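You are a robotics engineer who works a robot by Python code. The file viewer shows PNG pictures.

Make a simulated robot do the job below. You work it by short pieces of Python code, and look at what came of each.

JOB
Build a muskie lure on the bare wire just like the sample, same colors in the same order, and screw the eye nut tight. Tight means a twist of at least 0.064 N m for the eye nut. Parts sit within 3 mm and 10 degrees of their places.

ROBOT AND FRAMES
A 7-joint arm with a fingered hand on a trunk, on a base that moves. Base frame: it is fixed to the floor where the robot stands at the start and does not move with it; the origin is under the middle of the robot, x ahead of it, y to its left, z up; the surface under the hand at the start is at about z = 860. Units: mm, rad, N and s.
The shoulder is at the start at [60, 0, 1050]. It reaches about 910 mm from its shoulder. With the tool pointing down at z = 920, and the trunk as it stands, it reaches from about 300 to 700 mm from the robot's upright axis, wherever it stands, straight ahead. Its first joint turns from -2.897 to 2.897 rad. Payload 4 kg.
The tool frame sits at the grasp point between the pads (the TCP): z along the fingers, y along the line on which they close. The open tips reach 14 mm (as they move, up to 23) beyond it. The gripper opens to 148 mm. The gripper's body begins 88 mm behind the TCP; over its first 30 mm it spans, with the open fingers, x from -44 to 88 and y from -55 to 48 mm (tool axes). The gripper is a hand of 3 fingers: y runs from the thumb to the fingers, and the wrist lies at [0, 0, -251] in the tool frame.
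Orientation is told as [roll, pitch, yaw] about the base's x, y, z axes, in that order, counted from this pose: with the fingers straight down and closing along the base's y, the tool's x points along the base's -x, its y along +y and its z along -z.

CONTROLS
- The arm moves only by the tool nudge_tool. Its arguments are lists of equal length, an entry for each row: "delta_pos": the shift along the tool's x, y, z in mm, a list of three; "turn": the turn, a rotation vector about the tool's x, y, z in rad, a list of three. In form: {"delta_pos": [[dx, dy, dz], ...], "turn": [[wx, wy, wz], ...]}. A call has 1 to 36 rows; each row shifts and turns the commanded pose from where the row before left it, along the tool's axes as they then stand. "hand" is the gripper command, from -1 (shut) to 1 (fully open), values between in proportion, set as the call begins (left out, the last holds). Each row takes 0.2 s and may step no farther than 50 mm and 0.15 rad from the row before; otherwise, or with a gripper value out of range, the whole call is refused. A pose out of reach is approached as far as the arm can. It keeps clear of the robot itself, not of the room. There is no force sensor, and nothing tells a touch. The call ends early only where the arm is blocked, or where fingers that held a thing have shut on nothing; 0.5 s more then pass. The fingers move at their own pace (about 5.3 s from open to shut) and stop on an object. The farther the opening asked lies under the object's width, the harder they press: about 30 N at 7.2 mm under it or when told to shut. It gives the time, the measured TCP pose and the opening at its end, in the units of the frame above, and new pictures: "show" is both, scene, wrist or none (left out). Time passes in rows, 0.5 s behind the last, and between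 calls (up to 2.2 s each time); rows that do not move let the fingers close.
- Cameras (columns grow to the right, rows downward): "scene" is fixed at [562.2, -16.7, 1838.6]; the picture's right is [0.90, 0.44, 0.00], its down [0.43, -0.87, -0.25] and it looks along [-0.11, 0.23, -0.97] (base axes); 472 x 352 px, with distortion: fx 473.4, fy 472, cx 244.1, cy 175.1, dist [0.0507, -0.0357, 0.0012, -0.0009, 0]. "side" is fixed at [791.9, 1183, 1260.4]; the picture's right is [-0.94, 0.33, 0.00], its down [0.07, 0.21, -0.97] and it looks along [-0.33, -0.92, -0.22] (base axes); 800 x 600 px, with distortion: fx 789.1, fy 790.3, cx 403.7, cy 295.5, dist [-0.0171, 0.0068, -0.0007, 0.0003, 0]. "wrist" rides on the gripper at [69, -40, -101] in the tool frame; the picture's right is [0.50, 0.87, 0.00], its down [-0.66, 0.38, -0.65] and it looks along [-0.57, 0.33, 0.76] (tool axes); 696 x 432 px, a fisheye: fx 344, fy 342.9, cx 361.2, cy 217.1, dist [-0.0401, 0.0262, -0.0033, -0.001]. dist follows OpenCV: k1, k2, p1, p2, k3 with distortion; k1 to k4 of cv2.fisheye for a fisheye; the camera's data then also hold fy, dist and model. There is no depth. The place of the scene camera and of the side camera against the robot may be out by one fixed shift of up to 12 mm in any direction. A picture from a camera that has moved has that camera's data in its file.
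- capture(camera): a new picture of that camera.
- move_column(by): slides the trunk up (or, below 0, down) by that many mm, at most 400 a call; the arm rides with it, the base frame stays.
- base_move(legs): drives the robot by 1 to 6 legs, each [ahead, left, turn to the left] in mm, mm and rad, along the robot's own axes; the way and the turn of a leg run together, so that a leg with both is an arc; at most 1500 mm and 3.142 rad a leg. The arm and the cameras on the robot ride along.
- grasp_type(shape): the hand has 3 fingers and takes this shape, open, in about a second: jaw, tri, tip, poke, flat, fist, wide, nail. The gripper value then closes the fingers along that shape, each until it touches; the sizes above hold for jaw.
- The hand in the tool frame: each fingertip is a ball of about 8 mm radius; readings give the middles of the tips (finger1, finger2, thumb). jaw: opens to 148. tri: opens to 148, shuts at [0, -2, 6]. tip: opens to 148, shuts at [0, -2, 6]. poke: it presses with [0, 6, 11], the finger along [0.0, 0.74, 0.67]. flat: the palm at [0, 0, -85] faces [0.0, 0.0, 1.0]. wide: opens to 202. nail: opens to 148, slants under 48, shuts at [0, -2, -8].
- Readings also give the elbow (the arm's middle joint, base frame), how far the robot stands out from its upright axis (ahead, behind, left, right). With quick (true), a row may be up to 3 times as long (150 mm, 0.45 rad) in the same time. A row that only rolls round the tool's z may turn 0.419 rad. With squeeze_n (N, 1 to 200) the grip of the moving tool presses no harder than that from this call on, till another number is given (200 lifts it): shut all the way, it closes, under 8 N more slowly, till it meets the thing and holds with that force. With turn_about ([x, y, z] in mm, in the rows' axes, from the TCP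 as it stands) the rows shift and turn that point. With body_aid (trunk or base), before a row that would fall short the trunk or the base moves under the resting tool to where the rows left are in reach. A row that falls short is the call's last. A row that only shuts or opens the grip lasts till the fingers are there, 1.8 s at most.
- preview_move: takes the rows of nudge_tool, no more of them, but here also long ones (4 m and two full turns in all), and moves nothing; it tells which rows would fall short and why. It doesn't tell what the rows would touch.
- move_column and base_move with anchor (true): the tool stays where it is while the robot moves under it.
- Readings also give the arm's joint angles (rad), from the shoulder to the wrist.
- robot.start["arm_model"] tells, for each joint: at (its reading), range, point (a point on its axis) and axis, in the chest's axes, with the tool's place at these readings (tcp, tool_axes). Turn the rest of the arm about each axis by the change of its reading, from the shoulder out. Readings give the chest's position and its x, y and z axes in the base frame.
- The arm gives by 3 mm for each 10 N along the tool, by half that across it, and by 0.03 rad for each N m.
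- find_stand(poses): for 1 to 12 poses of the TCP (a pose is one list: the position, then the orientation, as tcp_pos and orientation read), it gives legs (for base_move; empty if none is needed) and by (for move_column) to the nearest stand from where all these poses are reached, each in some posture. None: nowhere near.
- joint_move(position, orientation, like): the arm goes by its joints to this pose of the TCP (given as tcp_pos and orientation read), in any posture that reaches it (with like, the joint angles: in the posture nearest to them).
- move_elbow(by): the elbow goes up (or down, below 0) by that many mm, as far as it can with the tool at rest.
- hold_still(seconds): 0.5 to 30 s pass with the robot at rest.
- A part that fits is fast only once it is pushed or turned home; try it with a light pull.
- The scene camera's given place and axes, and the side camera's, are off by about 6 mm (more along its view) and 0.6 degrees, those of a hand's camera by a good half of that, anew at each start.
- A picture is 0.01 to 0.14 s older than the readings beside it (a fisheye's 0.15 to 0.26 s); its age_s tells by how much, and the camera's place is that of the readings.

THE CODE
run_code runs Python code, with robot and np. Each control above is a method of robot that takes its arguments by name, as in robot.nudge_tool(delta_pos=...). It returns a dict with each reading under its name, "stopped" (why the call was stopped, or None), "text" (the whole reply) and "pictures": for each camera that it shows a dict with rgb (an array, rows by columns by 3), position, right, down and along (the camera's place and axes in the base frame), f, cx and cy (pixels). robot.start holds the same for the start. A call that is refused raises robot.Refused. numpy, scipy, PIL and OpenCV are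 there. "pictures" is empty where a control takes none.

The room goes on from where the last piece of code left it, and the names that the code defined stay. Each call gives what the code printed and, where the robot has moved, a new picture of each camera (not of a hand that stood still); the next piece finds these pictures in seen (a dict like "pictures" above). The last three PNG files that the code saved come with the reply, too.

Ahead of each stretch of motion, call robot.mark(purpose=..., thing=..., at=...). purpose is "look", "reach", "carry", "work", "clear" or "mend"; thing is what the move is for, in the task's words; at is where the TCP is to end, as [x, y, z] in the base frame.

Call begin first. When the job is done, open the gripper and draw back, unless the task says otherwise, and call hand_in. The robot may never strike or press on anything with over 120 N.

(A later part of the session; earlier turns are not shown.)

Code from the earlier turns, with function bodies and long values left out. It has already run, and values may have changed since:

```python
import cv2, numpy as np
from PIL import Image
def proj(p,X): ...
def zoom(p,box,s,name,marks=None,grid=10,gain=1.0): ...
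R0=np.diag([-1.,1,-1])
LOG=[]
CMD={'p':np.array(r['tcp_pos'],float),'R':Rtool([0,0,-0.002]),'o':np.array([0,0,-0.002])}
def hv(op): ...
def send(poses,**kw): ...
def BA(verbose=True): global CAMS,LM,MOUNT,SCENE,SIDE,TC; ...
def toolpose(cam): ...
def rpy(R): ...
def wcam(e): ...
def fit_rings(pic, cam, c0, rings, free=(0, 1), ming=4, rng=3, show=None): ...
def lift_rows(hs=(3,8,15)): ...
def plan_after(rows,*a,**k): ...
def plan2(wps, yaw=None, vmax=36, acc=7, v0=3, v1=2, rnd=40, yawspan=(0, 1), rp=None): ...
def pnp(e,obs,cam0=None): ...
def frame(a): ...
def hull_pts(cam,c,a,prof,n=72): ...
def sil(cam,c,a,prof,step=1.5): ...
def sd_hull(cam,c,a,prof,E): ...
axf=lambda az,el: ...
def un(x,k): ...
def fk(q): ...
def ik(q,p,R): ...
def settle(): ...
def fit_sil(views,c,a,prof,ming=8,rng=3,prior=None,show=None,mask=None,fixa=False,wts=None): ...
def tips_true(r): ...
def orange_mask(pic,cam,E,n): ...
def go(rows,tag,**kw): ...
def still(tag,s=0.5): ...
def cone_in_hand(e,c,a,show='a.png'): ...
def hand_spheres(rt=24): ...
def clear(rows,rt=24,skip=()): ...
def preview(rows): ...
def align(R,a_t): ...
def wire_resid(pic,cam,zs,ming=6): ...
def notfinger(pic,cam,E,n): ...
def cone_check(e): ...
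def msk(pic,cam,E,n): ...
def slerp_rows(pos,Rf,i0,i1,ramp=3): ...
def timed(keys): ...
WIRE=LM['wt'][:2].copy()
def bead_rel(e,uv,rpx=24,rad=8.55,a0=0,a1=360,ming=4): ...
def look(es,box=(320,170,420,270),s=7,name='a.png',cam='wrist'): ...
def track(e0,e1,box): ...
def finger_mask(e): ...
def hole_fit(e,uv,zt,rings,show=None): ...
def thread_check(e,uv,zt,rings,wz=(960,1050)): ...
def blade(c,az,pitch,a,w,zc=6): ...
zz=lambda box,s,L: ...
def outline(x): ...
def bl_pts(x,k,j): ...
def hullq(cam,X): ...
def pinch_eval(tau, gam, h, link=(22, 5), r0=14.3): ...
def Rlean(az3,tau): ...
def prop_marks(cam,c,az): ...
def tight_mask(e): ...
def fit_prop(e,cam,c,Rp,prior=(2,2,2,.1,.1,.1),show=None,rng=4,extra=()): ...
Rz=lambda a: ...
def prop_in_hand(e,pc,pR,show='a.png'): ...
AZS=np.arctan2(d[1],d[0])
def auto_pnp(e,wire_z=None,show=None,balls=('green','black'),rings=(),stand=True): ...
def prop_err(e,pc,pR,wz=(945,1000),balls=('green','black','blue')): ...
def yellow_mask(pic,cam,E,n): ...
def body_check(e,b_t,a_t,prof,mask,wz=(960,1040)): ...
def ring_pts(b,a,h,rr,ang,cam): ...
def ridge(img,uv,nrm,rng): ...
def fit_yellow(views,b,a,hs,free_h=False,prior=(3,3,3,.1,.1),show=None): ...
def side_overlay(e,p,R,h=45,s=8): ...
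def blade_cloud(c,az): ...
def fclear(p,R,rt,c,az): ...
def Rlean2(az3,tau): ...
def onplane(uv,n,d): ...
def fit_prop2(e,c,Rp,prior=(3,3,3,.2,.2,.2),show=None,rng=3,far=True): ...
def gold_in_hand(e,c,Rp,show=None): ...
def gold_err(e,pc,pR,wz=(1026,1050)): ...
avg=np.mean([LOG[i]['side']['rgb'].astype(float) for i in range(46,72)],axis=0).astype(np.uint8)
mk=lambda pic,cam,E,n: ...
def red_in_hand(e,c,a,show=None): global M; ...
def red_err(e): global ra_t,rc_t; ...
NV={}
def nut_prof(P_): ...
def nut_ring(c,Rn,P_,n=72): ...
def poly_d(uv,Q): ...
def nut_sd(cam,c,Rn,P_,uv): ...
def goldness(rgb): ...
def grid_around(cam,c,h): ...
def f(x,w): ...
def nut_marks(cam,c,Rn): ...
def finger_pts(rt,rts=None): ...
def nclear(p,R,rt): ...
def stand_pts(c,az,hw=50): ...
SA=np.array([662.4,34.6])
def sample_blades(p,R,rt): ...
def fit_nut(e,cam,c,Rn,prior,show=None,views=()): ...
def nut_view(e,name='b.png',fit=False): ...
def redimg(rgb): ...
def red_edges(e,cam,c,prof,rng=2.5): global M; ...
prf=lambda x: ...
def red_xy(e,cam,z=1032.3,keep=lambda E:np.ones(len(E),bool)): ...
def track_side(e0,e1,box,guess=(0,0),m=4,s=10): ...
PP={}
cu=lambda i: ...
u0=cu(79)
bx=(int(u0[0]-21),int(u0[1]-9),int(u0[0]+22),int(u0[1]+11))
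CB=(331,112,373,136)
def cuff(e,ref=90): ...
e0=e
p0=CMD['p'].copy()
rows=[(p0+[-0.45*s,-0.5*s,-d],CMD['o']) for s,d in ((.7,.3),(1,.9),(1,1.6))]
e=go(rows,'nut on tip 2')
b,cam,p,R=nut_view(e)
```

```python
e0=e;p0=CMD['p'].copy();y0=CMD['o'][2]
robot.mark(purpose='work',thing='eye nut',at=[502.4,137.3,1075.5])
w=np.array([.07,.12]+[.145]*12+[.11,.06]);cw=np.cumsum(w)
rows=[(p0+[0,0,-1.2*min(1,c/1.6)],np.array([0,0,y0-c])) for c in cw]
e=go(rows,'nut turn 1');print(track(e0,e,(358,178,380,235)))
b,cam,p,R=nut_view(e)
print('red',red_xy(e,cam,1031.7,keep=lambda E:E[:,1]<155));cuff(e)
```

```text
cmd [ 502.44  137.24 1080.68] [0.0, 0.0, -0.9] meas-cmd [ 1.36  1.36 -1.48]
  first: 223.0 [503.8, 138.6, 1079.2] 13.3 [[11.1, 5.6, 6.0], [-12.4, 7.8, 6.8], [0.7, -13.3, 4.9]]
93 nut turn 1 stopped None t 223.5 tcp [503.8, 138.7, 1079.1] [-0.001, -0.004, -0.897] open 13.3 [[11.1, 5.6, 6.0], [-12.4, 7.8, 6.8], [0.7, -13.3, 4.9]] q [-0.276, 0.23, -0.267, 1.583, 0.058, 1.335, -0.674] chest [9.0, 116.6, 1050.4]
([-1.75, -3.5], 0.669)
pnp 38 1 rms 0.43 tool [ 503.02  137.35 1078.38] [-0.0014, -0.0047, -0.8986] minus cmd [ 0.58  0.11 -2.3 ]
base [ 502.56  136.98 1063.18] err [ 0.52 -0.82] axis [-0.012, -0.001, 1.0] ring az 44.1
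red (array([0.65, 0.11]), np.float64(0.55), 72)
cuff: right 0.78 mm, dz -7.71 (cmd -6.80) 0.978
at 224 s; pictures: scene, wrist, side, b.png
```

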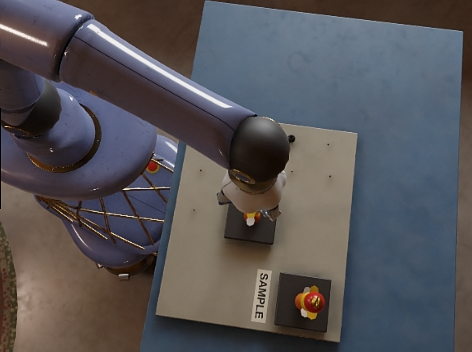

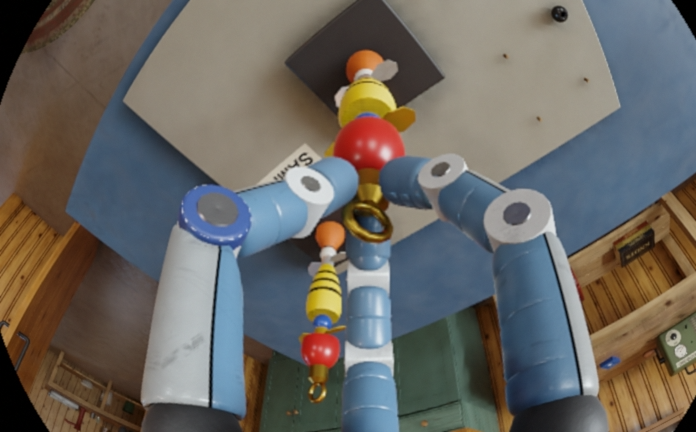

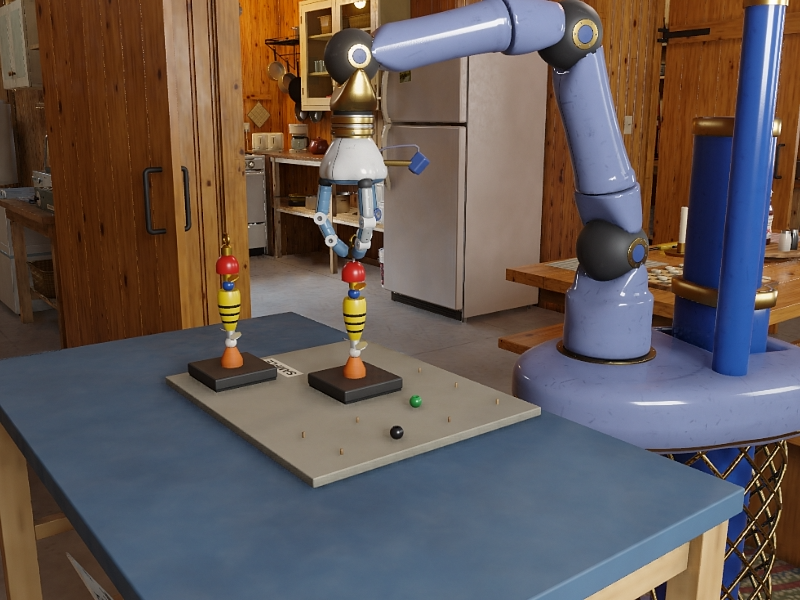

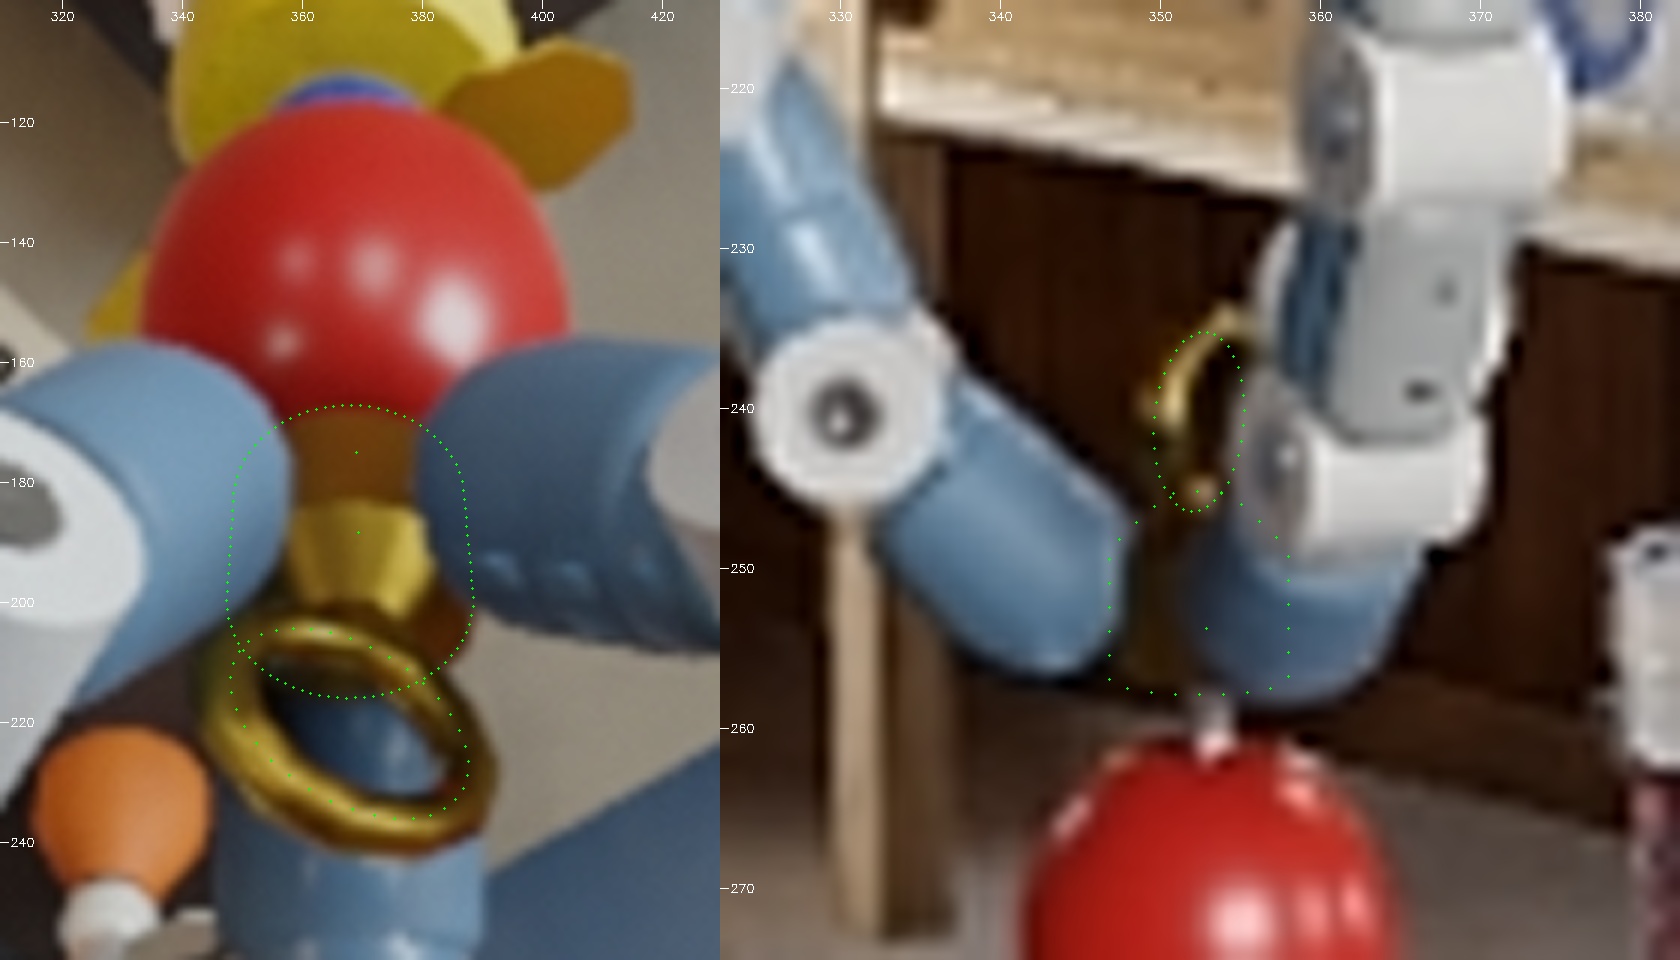

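```python
e0=e;p0=CMD['p'].copy();y0=CMD['o'][2]
rows=[(p0+[0,0.15*min(1,c),-1.2*min(1,c/2.0)],np.array([0,0,y0-c])) for c in cw]
e=go(rows,'nut turn 2')
b,cam,p,R=nut_view(e)
print('red',red_xy(e,cam,1031.7,keep=lambda E:E[:,1]<155));cuff(e)
```

```text
cmd [ 502.44  137.39 1079.48] [0.0, 0.0, -3.0] meas-cmd [ 0.96  0.51 -0.38]
  first: 227.1 [503.4, 137.9, 1079.1] 13.4 [[11.1, 5.6, 6.0], [-11.5, 6.2, 6.6], [0.7, -13.3, 4.9]]
94 nut turn 2 stopped None t 227.6 tcp [503.4, 137.9, 1079.1] [0.002, -0.002, -3.007] open 13.4 [[11.1, 5.6, 6.0], [-11.5, 6.2, 6.6], [0.7, -13.3, 4.9]] q [-0.457, 0.25, -0.497, 1.585, 0.12, 1.339, 1.379] chest [9.2, 116.8, 1050.4]
pnp 85 1 rms 0.49 tool [ 500.87  135.62 1077.45] [0.003, -0.0009, -3.0063] minus cmd [-1.57 -1.77 -2.03]
base [ 500.85  136.14 1062.25] err [-1.19 -1.67] axis [0.001, 0.015, 1.0] ring az -76.7
red (array([ 0.53, -0.48]), np.float64(0.62), 74)
cuff: right 0.00 mm, dz -8.63 (cmd -8.00) 0.965
at 228 s; pictures: scene, wrist, side, b.png
```

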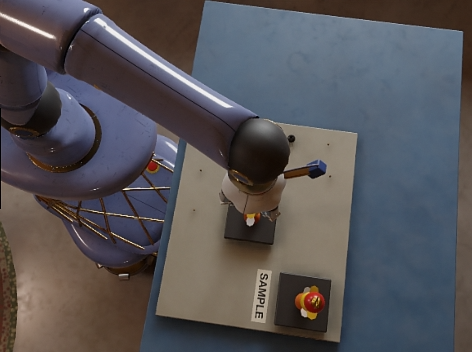

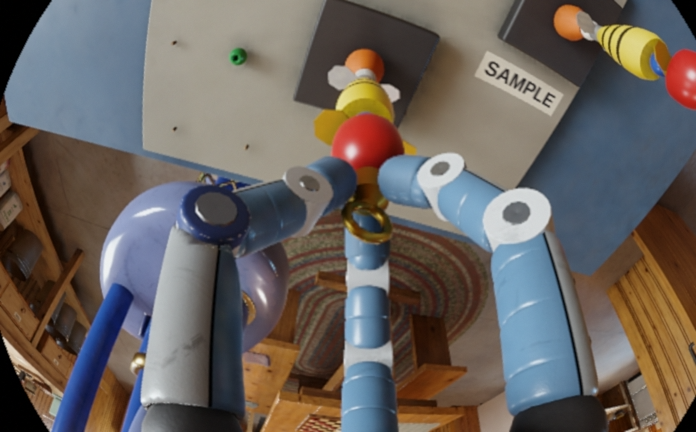

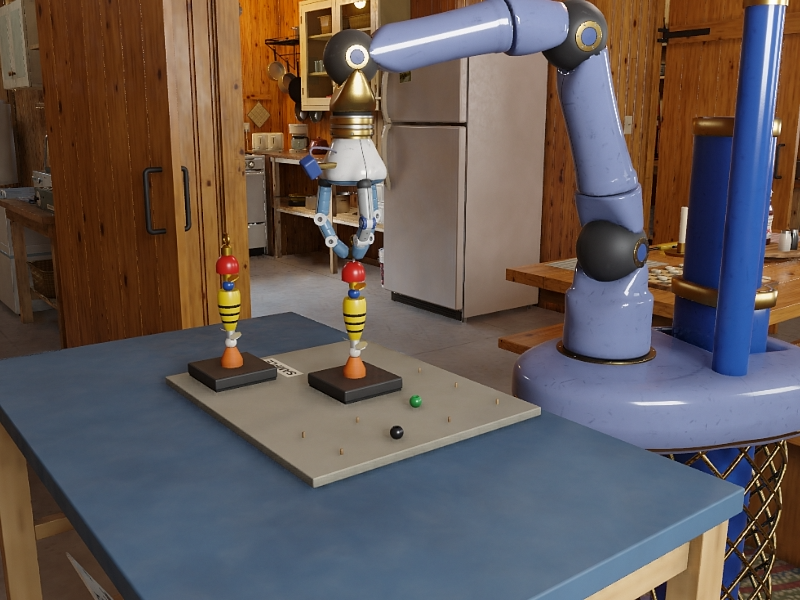

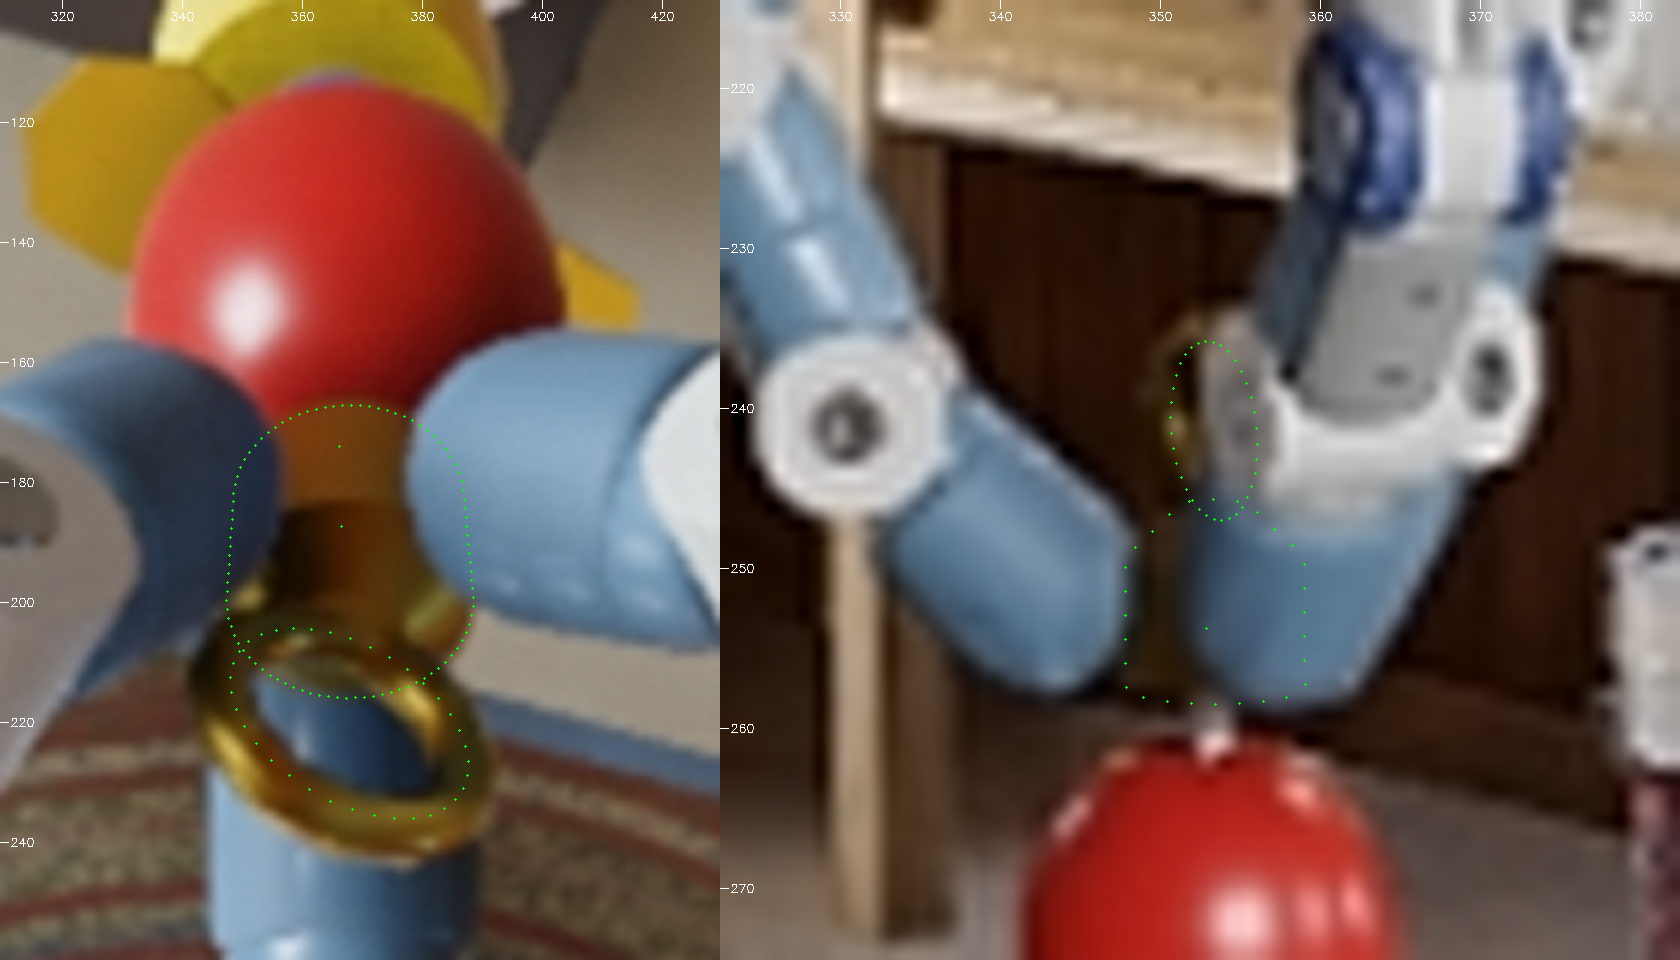

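```python
e0=e;p0=CMD['p'].copy();y0=CMD['o'][2]
w2=np.array([.07,.12]+[.14]*8+[.09,.05]);cw2=np.cumsum(w2)
rows=[(p0+[0,0.2*min(1,c),-0.7*c/cw2[-1]],np.array([0,0,y0-c])) for c in cw2]
e=go(rows,'nut turn 3')
b,cam,p,R=nut_view(e)
print('red',red_xy(e,cam,1031.7,keep=lambda E:E[:,1]<155));cuff(e)
def bright(rgb,g=.55): return (255*(rgb/255.)**g).astype(np.uint8)
Image.fromarray(np.hstack([zoom(bright(LOG[i]['side']['rgb']),(340,226,366,268),18,None,grid=5) for i in (92,93,94,95)])).save('a.png')
```

```text
cmd [ 502.44  137.59 1078.78] [0.0, 0.0, -4.45] meas-cmd [ 1.06 -0.59 -2.58]
  first: 230.2 [503.5, 137.0, 1076.2] 13.3 [[11.1, 5.6, 6.0], [-12.1, 7.1, 6.0], [0.7, -13.3, 4.9]]
95 nut turn 3 stopped None t 230.7 tcp [503.6, 137.0, 1076.2] [-0.005, 0.0, 1.832] open 13.3 [[11.1, 5.6, 6.0], [-12.1, 7.1, 6.0], [0.7, -13.3, 4.9]] q [-0.648, 0.284, -0.742, 1.592, 0.197, 1.339, 2.758] chest [9.1, 116.6, 1050.9]
pnp 42 0 rms 0.54 tool [ 501.58  136.78 1075.89] [-0.0008, 0.0006, 1.8325] minus cmd [-0.86 -0.8  -2.89]
base [ 502.16  136.86 1060.69] err [ 0.11 -0.95] axis [0.01, 0.002, 1.0] ring az -159.5
red (array([ 1.25, -1.72]), np.float64(0.53), 76)
cuff: right 0.26 mm, dz -9.67 (cmd -8.70) 0.949
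at 231 s; pictures: scene, wrist, side, b.png, a.png
```

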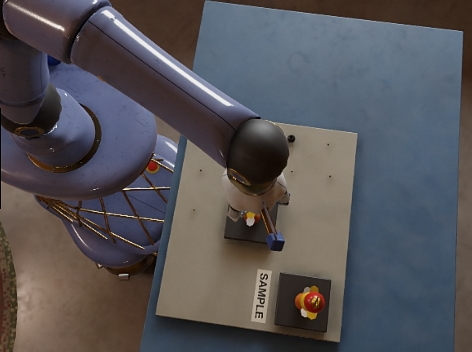

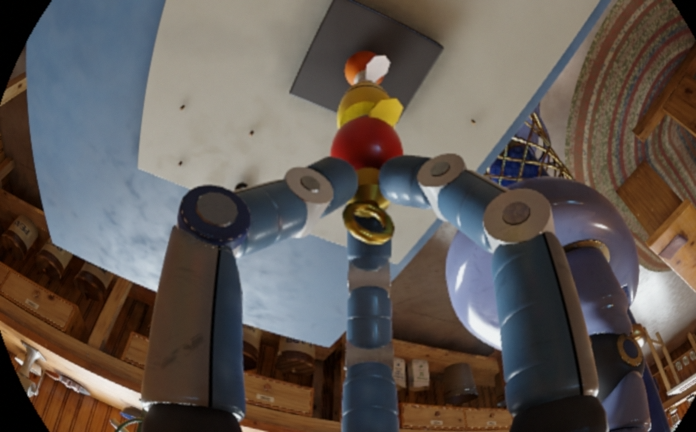

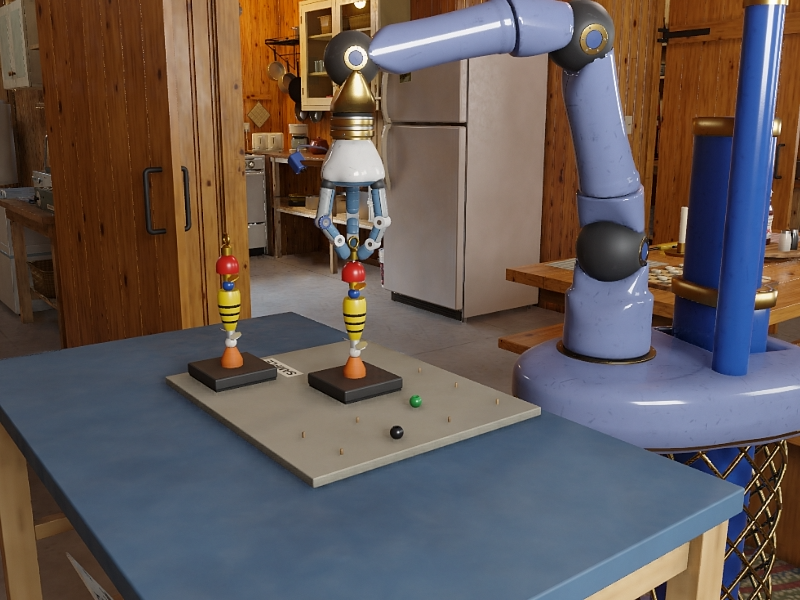

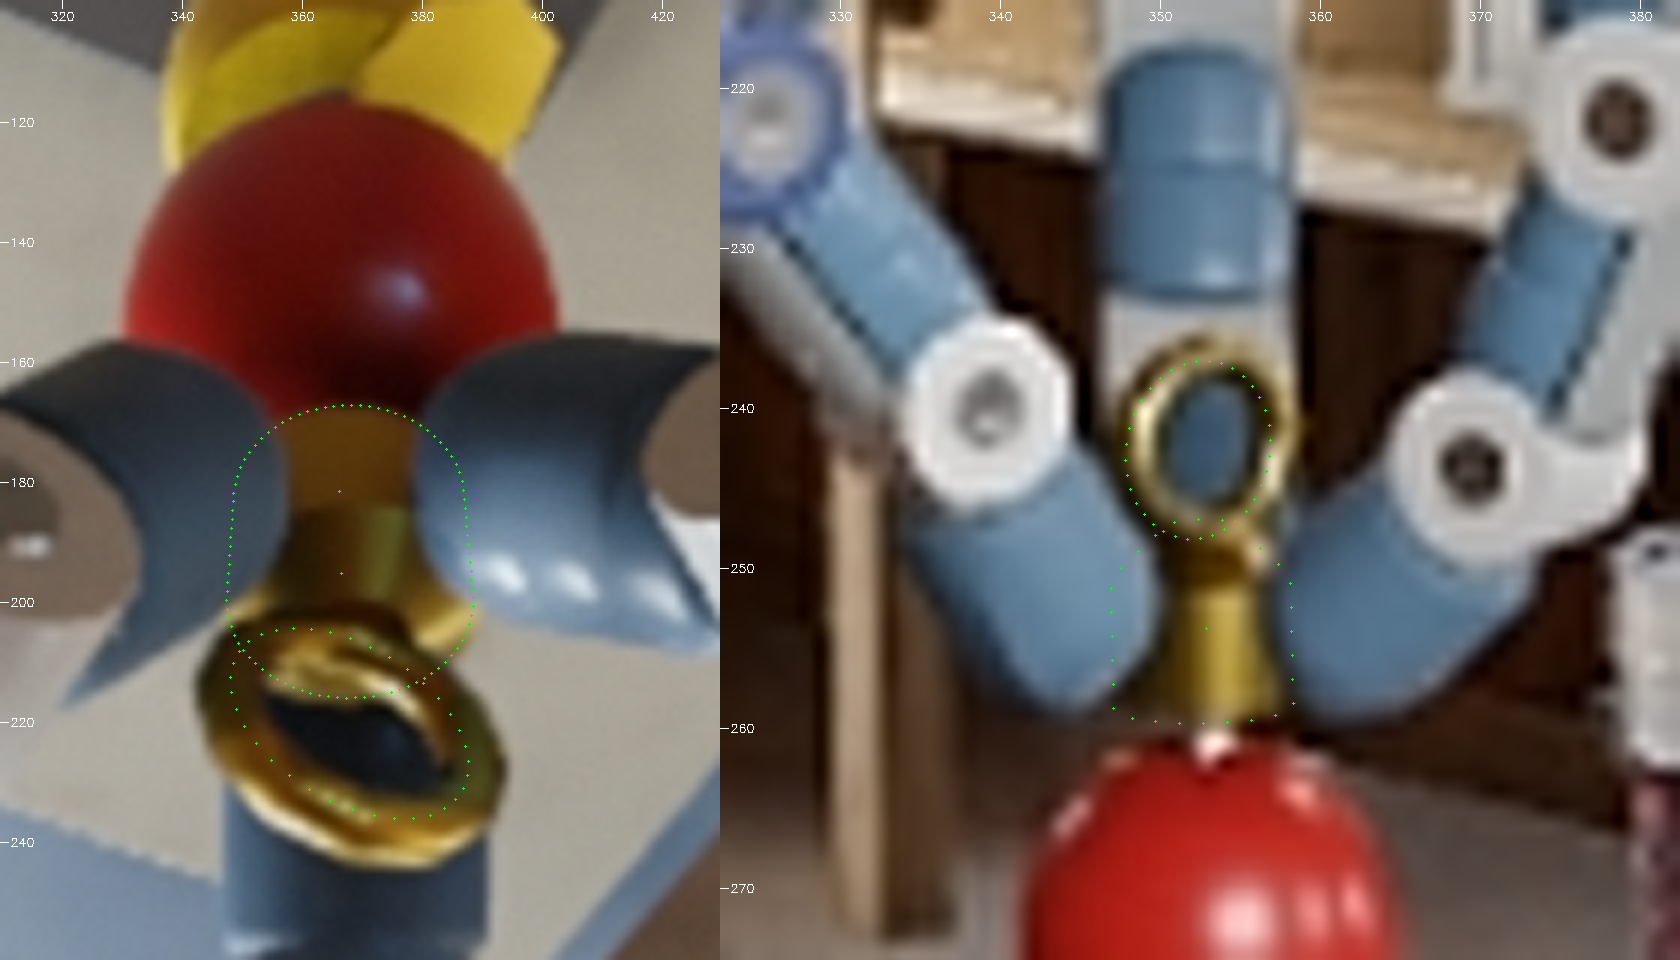

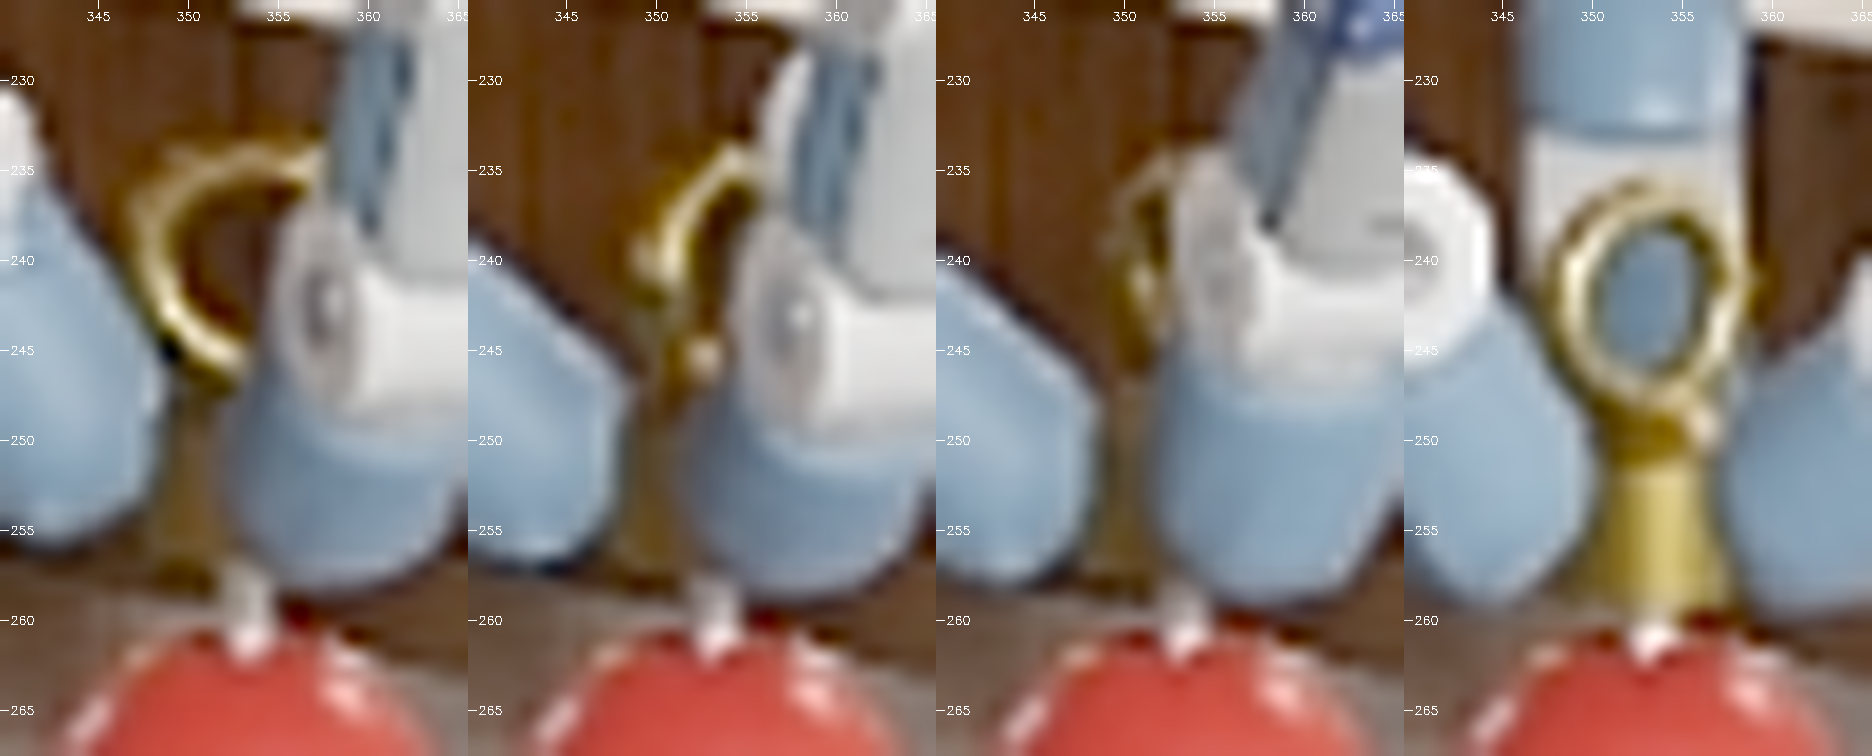

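```python
def zside(xy,v,r):
    d=np.r_[SIDE['position'][:2]-xy,0];d/=np.linalg.norm(d);zs=np.linspace(880,1110,500);vs=proj(SIDE,np.array([np.r_[xy,z]+r*d for z in zs]))[:,1];return np.interp(-v,-vs,zs).round(2)
def col(rgb,u0,u1,v0,v1): return rgb[v0:v1,u0:u1].astype(float).mean(1).round().astype(int)
print([(v,c.tolist()) for v,c in zip(range(243,259),col(avg,226,229,243,259))])
print([(v,c.tolist()) for v,c in zip(range(247,264),col(e['side']['rgb'],353,356,247,264))])
print('sample shoulder,bottom',zside(SA,np.array([247.2,255.3]),7.5),'mine',zside(WIRE,np.array([251.3,259.4]),7.5))
sc,sR=None,None
cm93=auto_pnp(LOG[93],None,balls=('green','black'))[0]
best=[]
for i,cm in ((93,cm93),(71,NV[71]),(46,PP[46][0])):
    c_,R_=fit_nut(LOG[i],cm,np.r_[SA,1058.],Rz(AZS),(1,1,2,1e-4,1e-4,.5));print(i,c_,np.degrees(np.arctan2(R_[1,0],R_[0,0])))
Image.fromarray(np.hstack([zoom(avg,(207,228,247,280),16,None,marks=nut_marks(SIDE,np.r_[SA,1058],Rz(AZS))),zoom(LOG[46]['wrist'],(260,290,312,358),12.24,None,marks=nut_marks(PP[46][0],np.r_[SA,1058],Rz(AZS)))[:832]])).save('a.png')
```

```text
[(243, [74, 36, 7]), (244, [77, 37, 3]), (245, [113, 69, 18]), (246, [115, 70, 8]), (247, [112, 68, 3]), (248, [177, 141, 61]), (249, [172, 139, 53]), (250, [169, 137, 49]), (251, [168, 137, 49]), (252, [168, 136, 49]), (253, [169, 135, 50]), (254, [178, 134, 59]), (255, [162, 91, 38]), (256, [132, 30, 2]), (257, [150, 25, 11]), (258, [160, 26, 17])]
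[(247, [130, 113, 70]), (248, [135, 110, 59]), (249, [91, 62, 14]), (250, [81, 52, 4]), (251, [102, 75, 18]), (252, [168, 142, 73]), (253, [170, 145, 68]), (254, [167, 142, 61]), (255, [166, 140, 58]), (256, [164, 138, 55]), (257, [163, 135, 54]), (258, [162, 135, 62]), (259, [146, 121, 70]), (260, [131, 103, 77]), (261, [211, 164, 153]), (262, [138, 56, 50]), (263, [138, 24, 18])]
sample shoulder,bottom [1070.04 1058.31] mine [1072.49 1061.22]
pnp 38 1 rms 0.43 tool [ 503.02  137.35 1078.38] [-0.0014, -0.0047, -0.8986] minus cmd [ 0.58  0.11 -2.3 ]
nut cost 161.5
93 [ 660.85   34.85 1058.81] 109.3012857341937
nut cost 1155.5
71 [ 661.84   38.19 1057.72] 41.46572635236597
nut cost 137.0
46 [ 661.25   34.77 1058.04] 112.90462097627008
at 231 s; pictures: a.png
```

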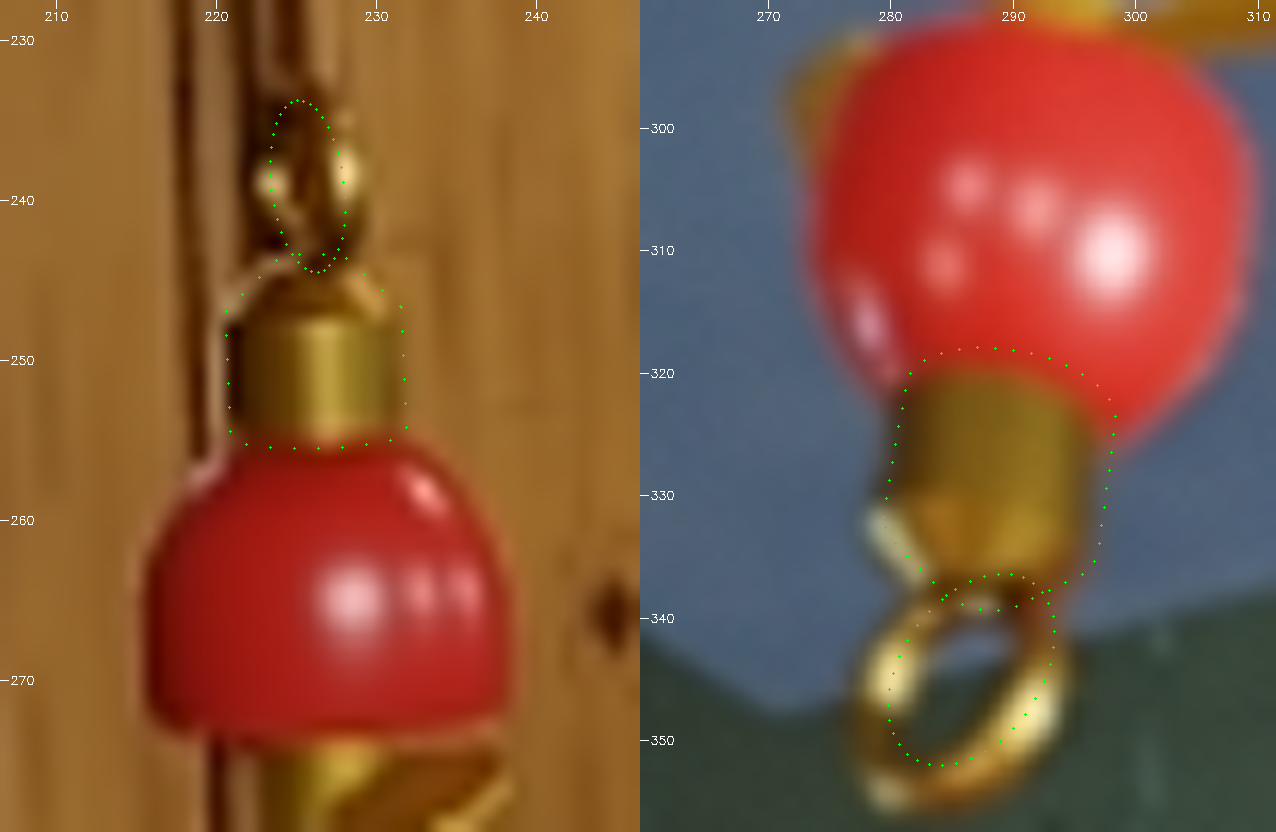

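```python
e0=e
e=go([(CMD['p'],CMD['o'])],'nut let go 1',hand=hv(22))
def nut_z(e,u0=353,u1=356,n=6):
    ims=[e['side']['rgb']]+[robot.capture(camera='side')['pictures']['side']['rgb'] for _ in range(n-1)] if e is LOG[-1] else [e['side']['rgb']]
    m=np.mean([i.astype(float) for i in ims],axis=0);e['side_avg']=m.astype(np.uint8)
    print([(v,c.tolist()) for v,c in zip(range(249,264),col(m,u0,u1,249,264))])
nut_z(e)
Image.fromarray(np.hstack([zoom(q['side']['rgb'],(335,226,371,268),18,None,grid=5) for q in (e0,e)]+[zoom(e['wrist'],(320,130,420,256),6,None)])).save('a.png')
print(track_side(e0,e,(350,236,357,256)))
```

```text
cmd [ 502.44  137.59 1078.78] [0.0, 0.0, -4.45] meas-cmd [ 0.86  0.51 -1.18]
  first: 231.9 [503.3, 138.1, 1077.6] 21.0 [[17.2, 9.2, 5.6], [-15.0, 9.5, 5.9], [-0.3, -17.7, 6.4]]
96 nut let go 1 stopped None t 232.4 tcp [503.3, 138.1, 1077.6] [-0.005, 0.0, 1.832] open 19.7 [[17.2, 9.2, 5.6], [-15.0, 9.5, 5.9], [-0.7, -18.9, 6.2]] q [-0.648, 0.284, -0.742, 1.59, 0.199, 1.34, 2.758] chest [9.0, 116.6, 1050.9]
[(249, [98, 65, 12]), (250, [89, 56, 2]), (251, [104, 73, 10]), (252, [170, 140, 65]), (253, [173, 144, 60]), (254, [172, 144, 57]), (255, [172, 143, 56]), (256, [173, 144, 56]), (257, [173, 144, 58]), (258, [174, 146, 69]), (259, [155, 129, 74]), (260, [132, 102, 74]), (261, [212, 163, 152]), (262, [141, 56, 50]), (263, [140, 24, 17])]
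(array([0. , 0.1]), 0.962)
at 232 s; pictures: scene, wrist, side, a.png
```

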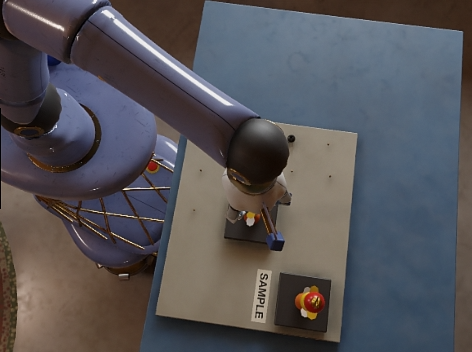

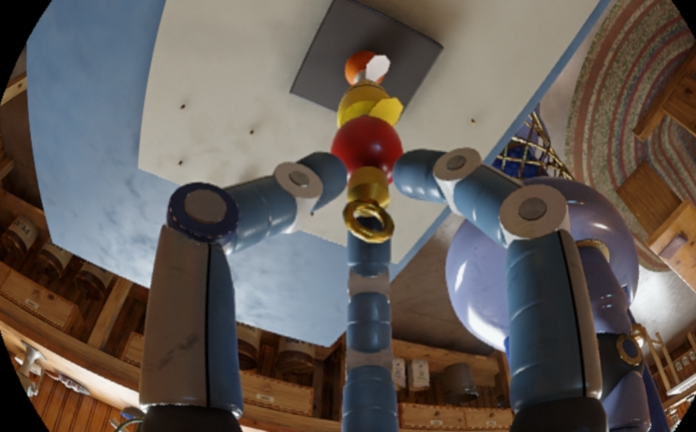

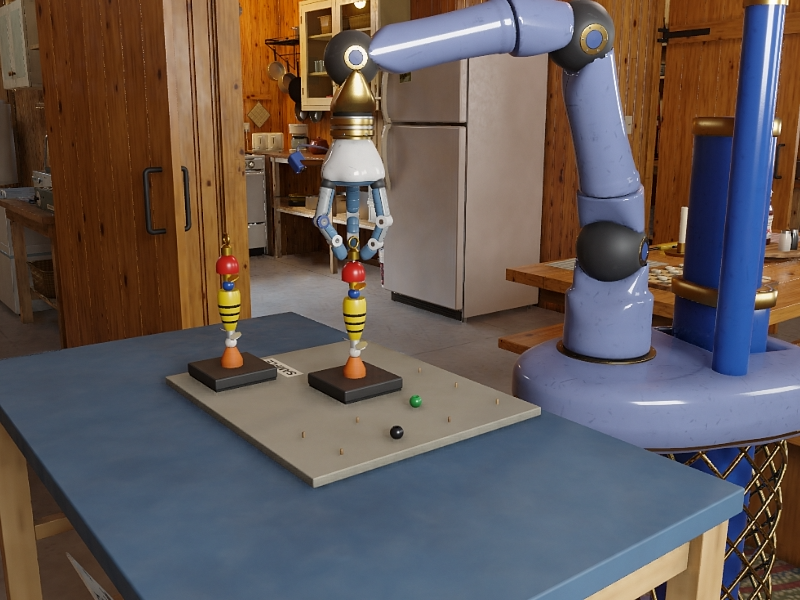

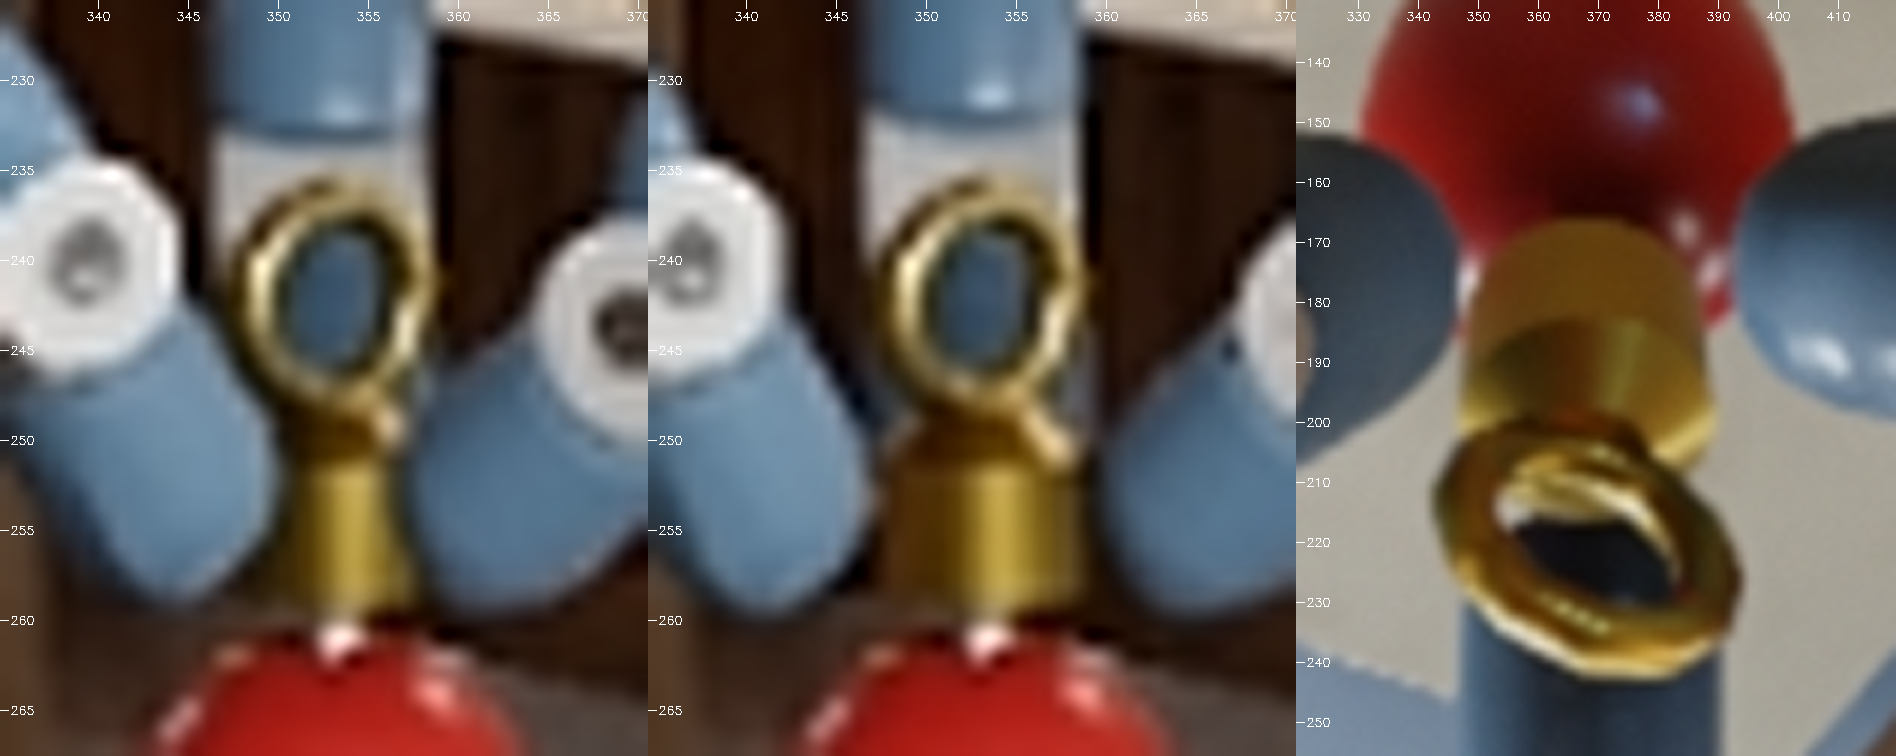

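```python
def roll_rows(total,step,dz0=0,dz1=0):
    p0=CMD['p'].copy();y0=CMD['o'][2];sg=np.sign(total);mid=abs(total)-0.24;n=int(np.ceil(mid/step))+1
    w=np.ones(n);w[0]=w[-1]=.68;w*=mid/w.sum();c=np.cumsum(np.r_[.12,w,.12])*sg
    return [(p0+[0,0,dz0+(dz1 if i==len(c)-1 else 0)],np.array([0,0,y0+ci])) for i,ci in enumerate(c)]
def ring_rel(e,az0,z0=14.5,show=None):
    # nut pose in the tool frame, upright; az0: ring azimuth minus tool yaw (deg)
    best=None
    for az in az0:
        Rn=R0.T@Rz(np.radians(az));import io,contextlib
        f=io.StringIO()
        with contextlib.redirect_stdout(f):c_,R_=fit_nut(e,TC,np.array([0.4,-0.8,z0]),Rn,(.5,.5,2,1e-3,1e-3,.5))
        cost=float(f.getvalue().split()[-1])
        if best is None or cost<best[0]:best=(cost,c_,R_)
    cost,c_,R_=best;az=np.degrees(np.arctan2(*(R0@R_[:,0])[[1,0]]))%180
    if show:zoom(e['wrist'],(310,130,430,260),7,show,marks=nut_marks(TC,c_,R_),grid=20)
    print('ring rel',az.round(1),'world',((az+np.degrees(e['r']['cmd'][1][2]))%180).round(1),c_,cost);return az
rows=roll_rows(5.65,0.41,dz0=-0.5,dz1=-0.7);print(len(rows),preview(rows))
r=send(rows,hand=hv(25));print(r['joint angles'],r['opening'])
assert not r['stopped']
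e=still('rewound 1');look([e],box=(310,130,430,260),s=7)
cam,p,R=auto_pnp(e,None,balls=('green','black'));print(R.T@(np.r_[WIRE,1061]-p))
```

```text
max step 0.7000000000000455 0.3767409470752093
17 every row is in reach
fingertips at the last pose, as now bent (base frame): [[488.0, 125.0, 1070.0], [499.0, 156.0, 1070.0], [521.0, 130.0, 1070.0]]
cmd [ 502.44  137.59 1077.58] [0.0, 0.0, 1.2] meas-cmd [ 2.46  0.41 -0.88]
[-0.068, 0.227, -0.023, 1.59, 0.007, 1.323, -2.728] 23.9
97 rewound 1 stopped None t 237.0 tcp [505.0, 138.0, 1076.8] [-0.001, -0.002, 1.199] open 23.9 [[17.8, 10.1, 5.9], [-17.7, 11.0, 6.1], [0.2, -20.6, 6.6]] q [-0.07, 0.229, -0.023, 1.588, 0.007, 1.325, -2.726] chest [10.0, 116.9, 1051.1]
pnp 47 0 rms 0.45 tool [ 501.78  138.93 1075.06] [0.0032, -0.0008, 1.1991] minus cmd [-0.66  1.35 -2.51]
[ 0.97 -0.71 14.06]
at 237 s; pictures: scene, wrist, side, a.png
```

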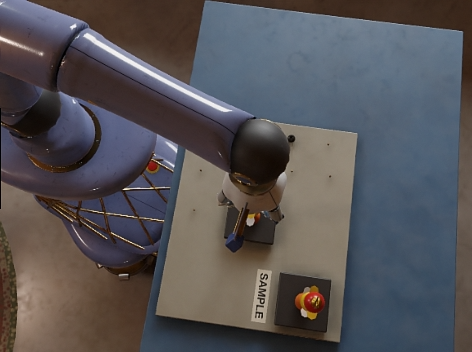

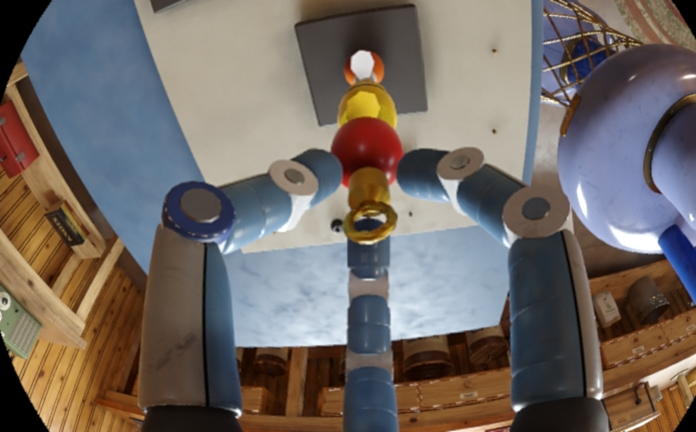

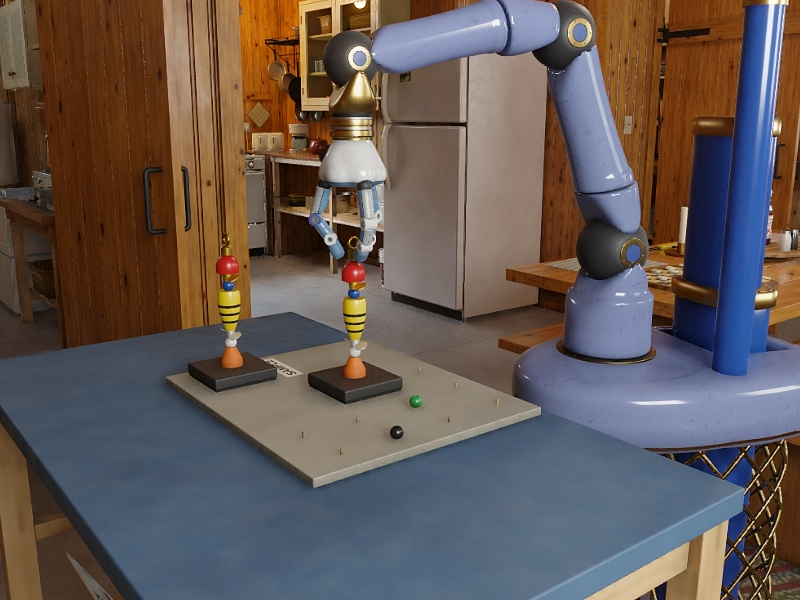

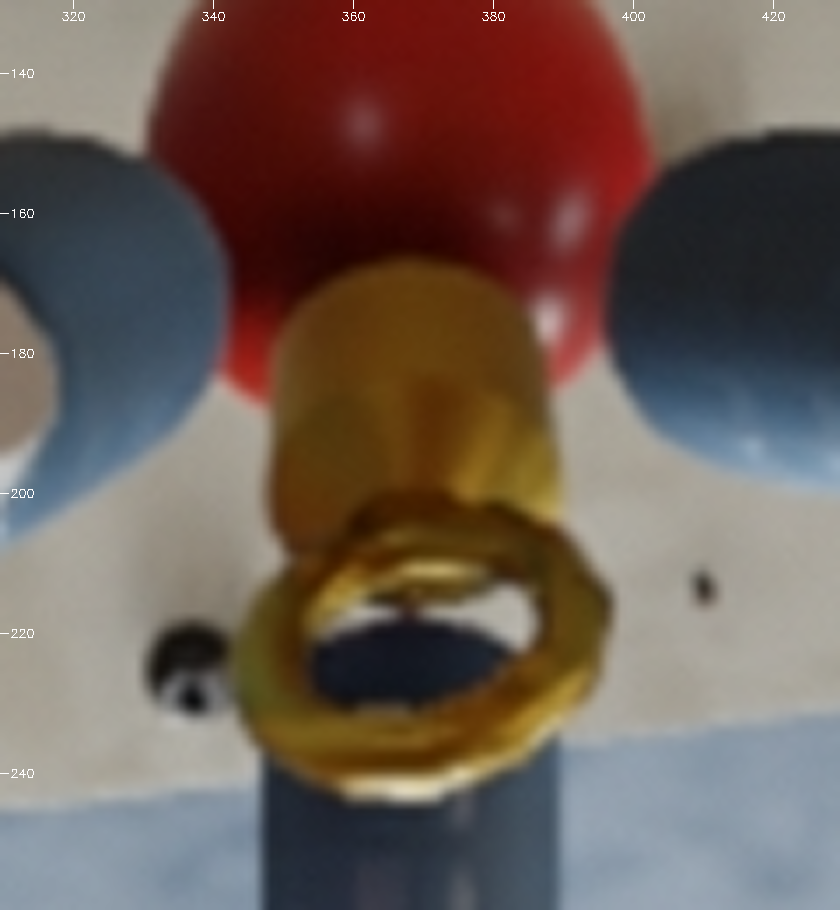

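```python
a0=ring_rel(e,[131])
r=send([(CMD['p'],CMD['o'])]*2,hand=-1,squeeze_n=8);print(r['opening'],r['fingertips'])
assert 9<r['opening']<17
rows=roll_rows(-5.65,0.30,dz0=-0.5,dz1=-0.5)
e=go(rows,'stroke 2');a1=ring_rel(e,[a0,a0+60,a0+120]);cuff(e);nut_z(e)
Image.fromarray(np.hstack([zoom(q['side_avg'],(335,226,371,268),18,None,grid=5) for q in (LOG[96],e)]+[zoom(e['wrist'],(320,130,420,256),6,None)])).save('a.png')
```

```text
ring rel 135.8 world 24.6 [ 1.58 -1.3  13.47] 795.6
cmd [ 502.44  137.59 1077.58] [0.0, 0.0, 1.2] meas-cmd [ 1.76  0.01 -2.28]
13.1 [[10.9, 6.9, 4.2], [-12.1, 6.7, 5.7], [-0.2, -13.8, 4.7]]
cmd [ 502.44  137.59 1076.58] [0.0, 0.0, -4.45] meas-cmd [ 1.76 -0.39 -1.58]
  first: 243.6 [504.2, 137.2, 1075.0] 13.2 [[10.9, 6.9, 4.2], [-12.3, 6.1, 6.2], [-0.2, -13.8, 4.7]]
98 stroke 2 stopped None t 244.1 tcp [504.0, 137.2, 1075.0] [0.003, -0.002, 1.831] open 13.2 [[10.9, 6.9, 4.2], [-12.3, 6.1, 6.2], [-0.2, -13.8, 4.7]] q [-0.628, 0.286, -0.721, 1.59, 0.192, 1.342, 2.765] chest [9.0, 116.7, 1050.1]
ring rel 138.5 world 63.6 [-0.05 -0.33 14.03] 659.5
cuff: right -0.26 mm, dz -11.76 (cmd -10.90) 0.978
[(249, [105, 76, 37]), (250, [103, 70, 21]), (251, [91, 60, 6]), (252, [156, 130, 66]), (253, [170, 147, 77]), (254, [164, 142, 68]), (255, [165, 142, 67]), (256, [168, 144, 66]), (257, [168, 143, 63]), (258, [168, 142, 64]), (259, [162, 136, 72]), (260, [142, 113, 74]), (261, [209, 162, 146]), (262, [132, 53, 46]), (263, [133, 23, 17])]
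at 244 s; pictures: scene, wrist, side, a.png
```

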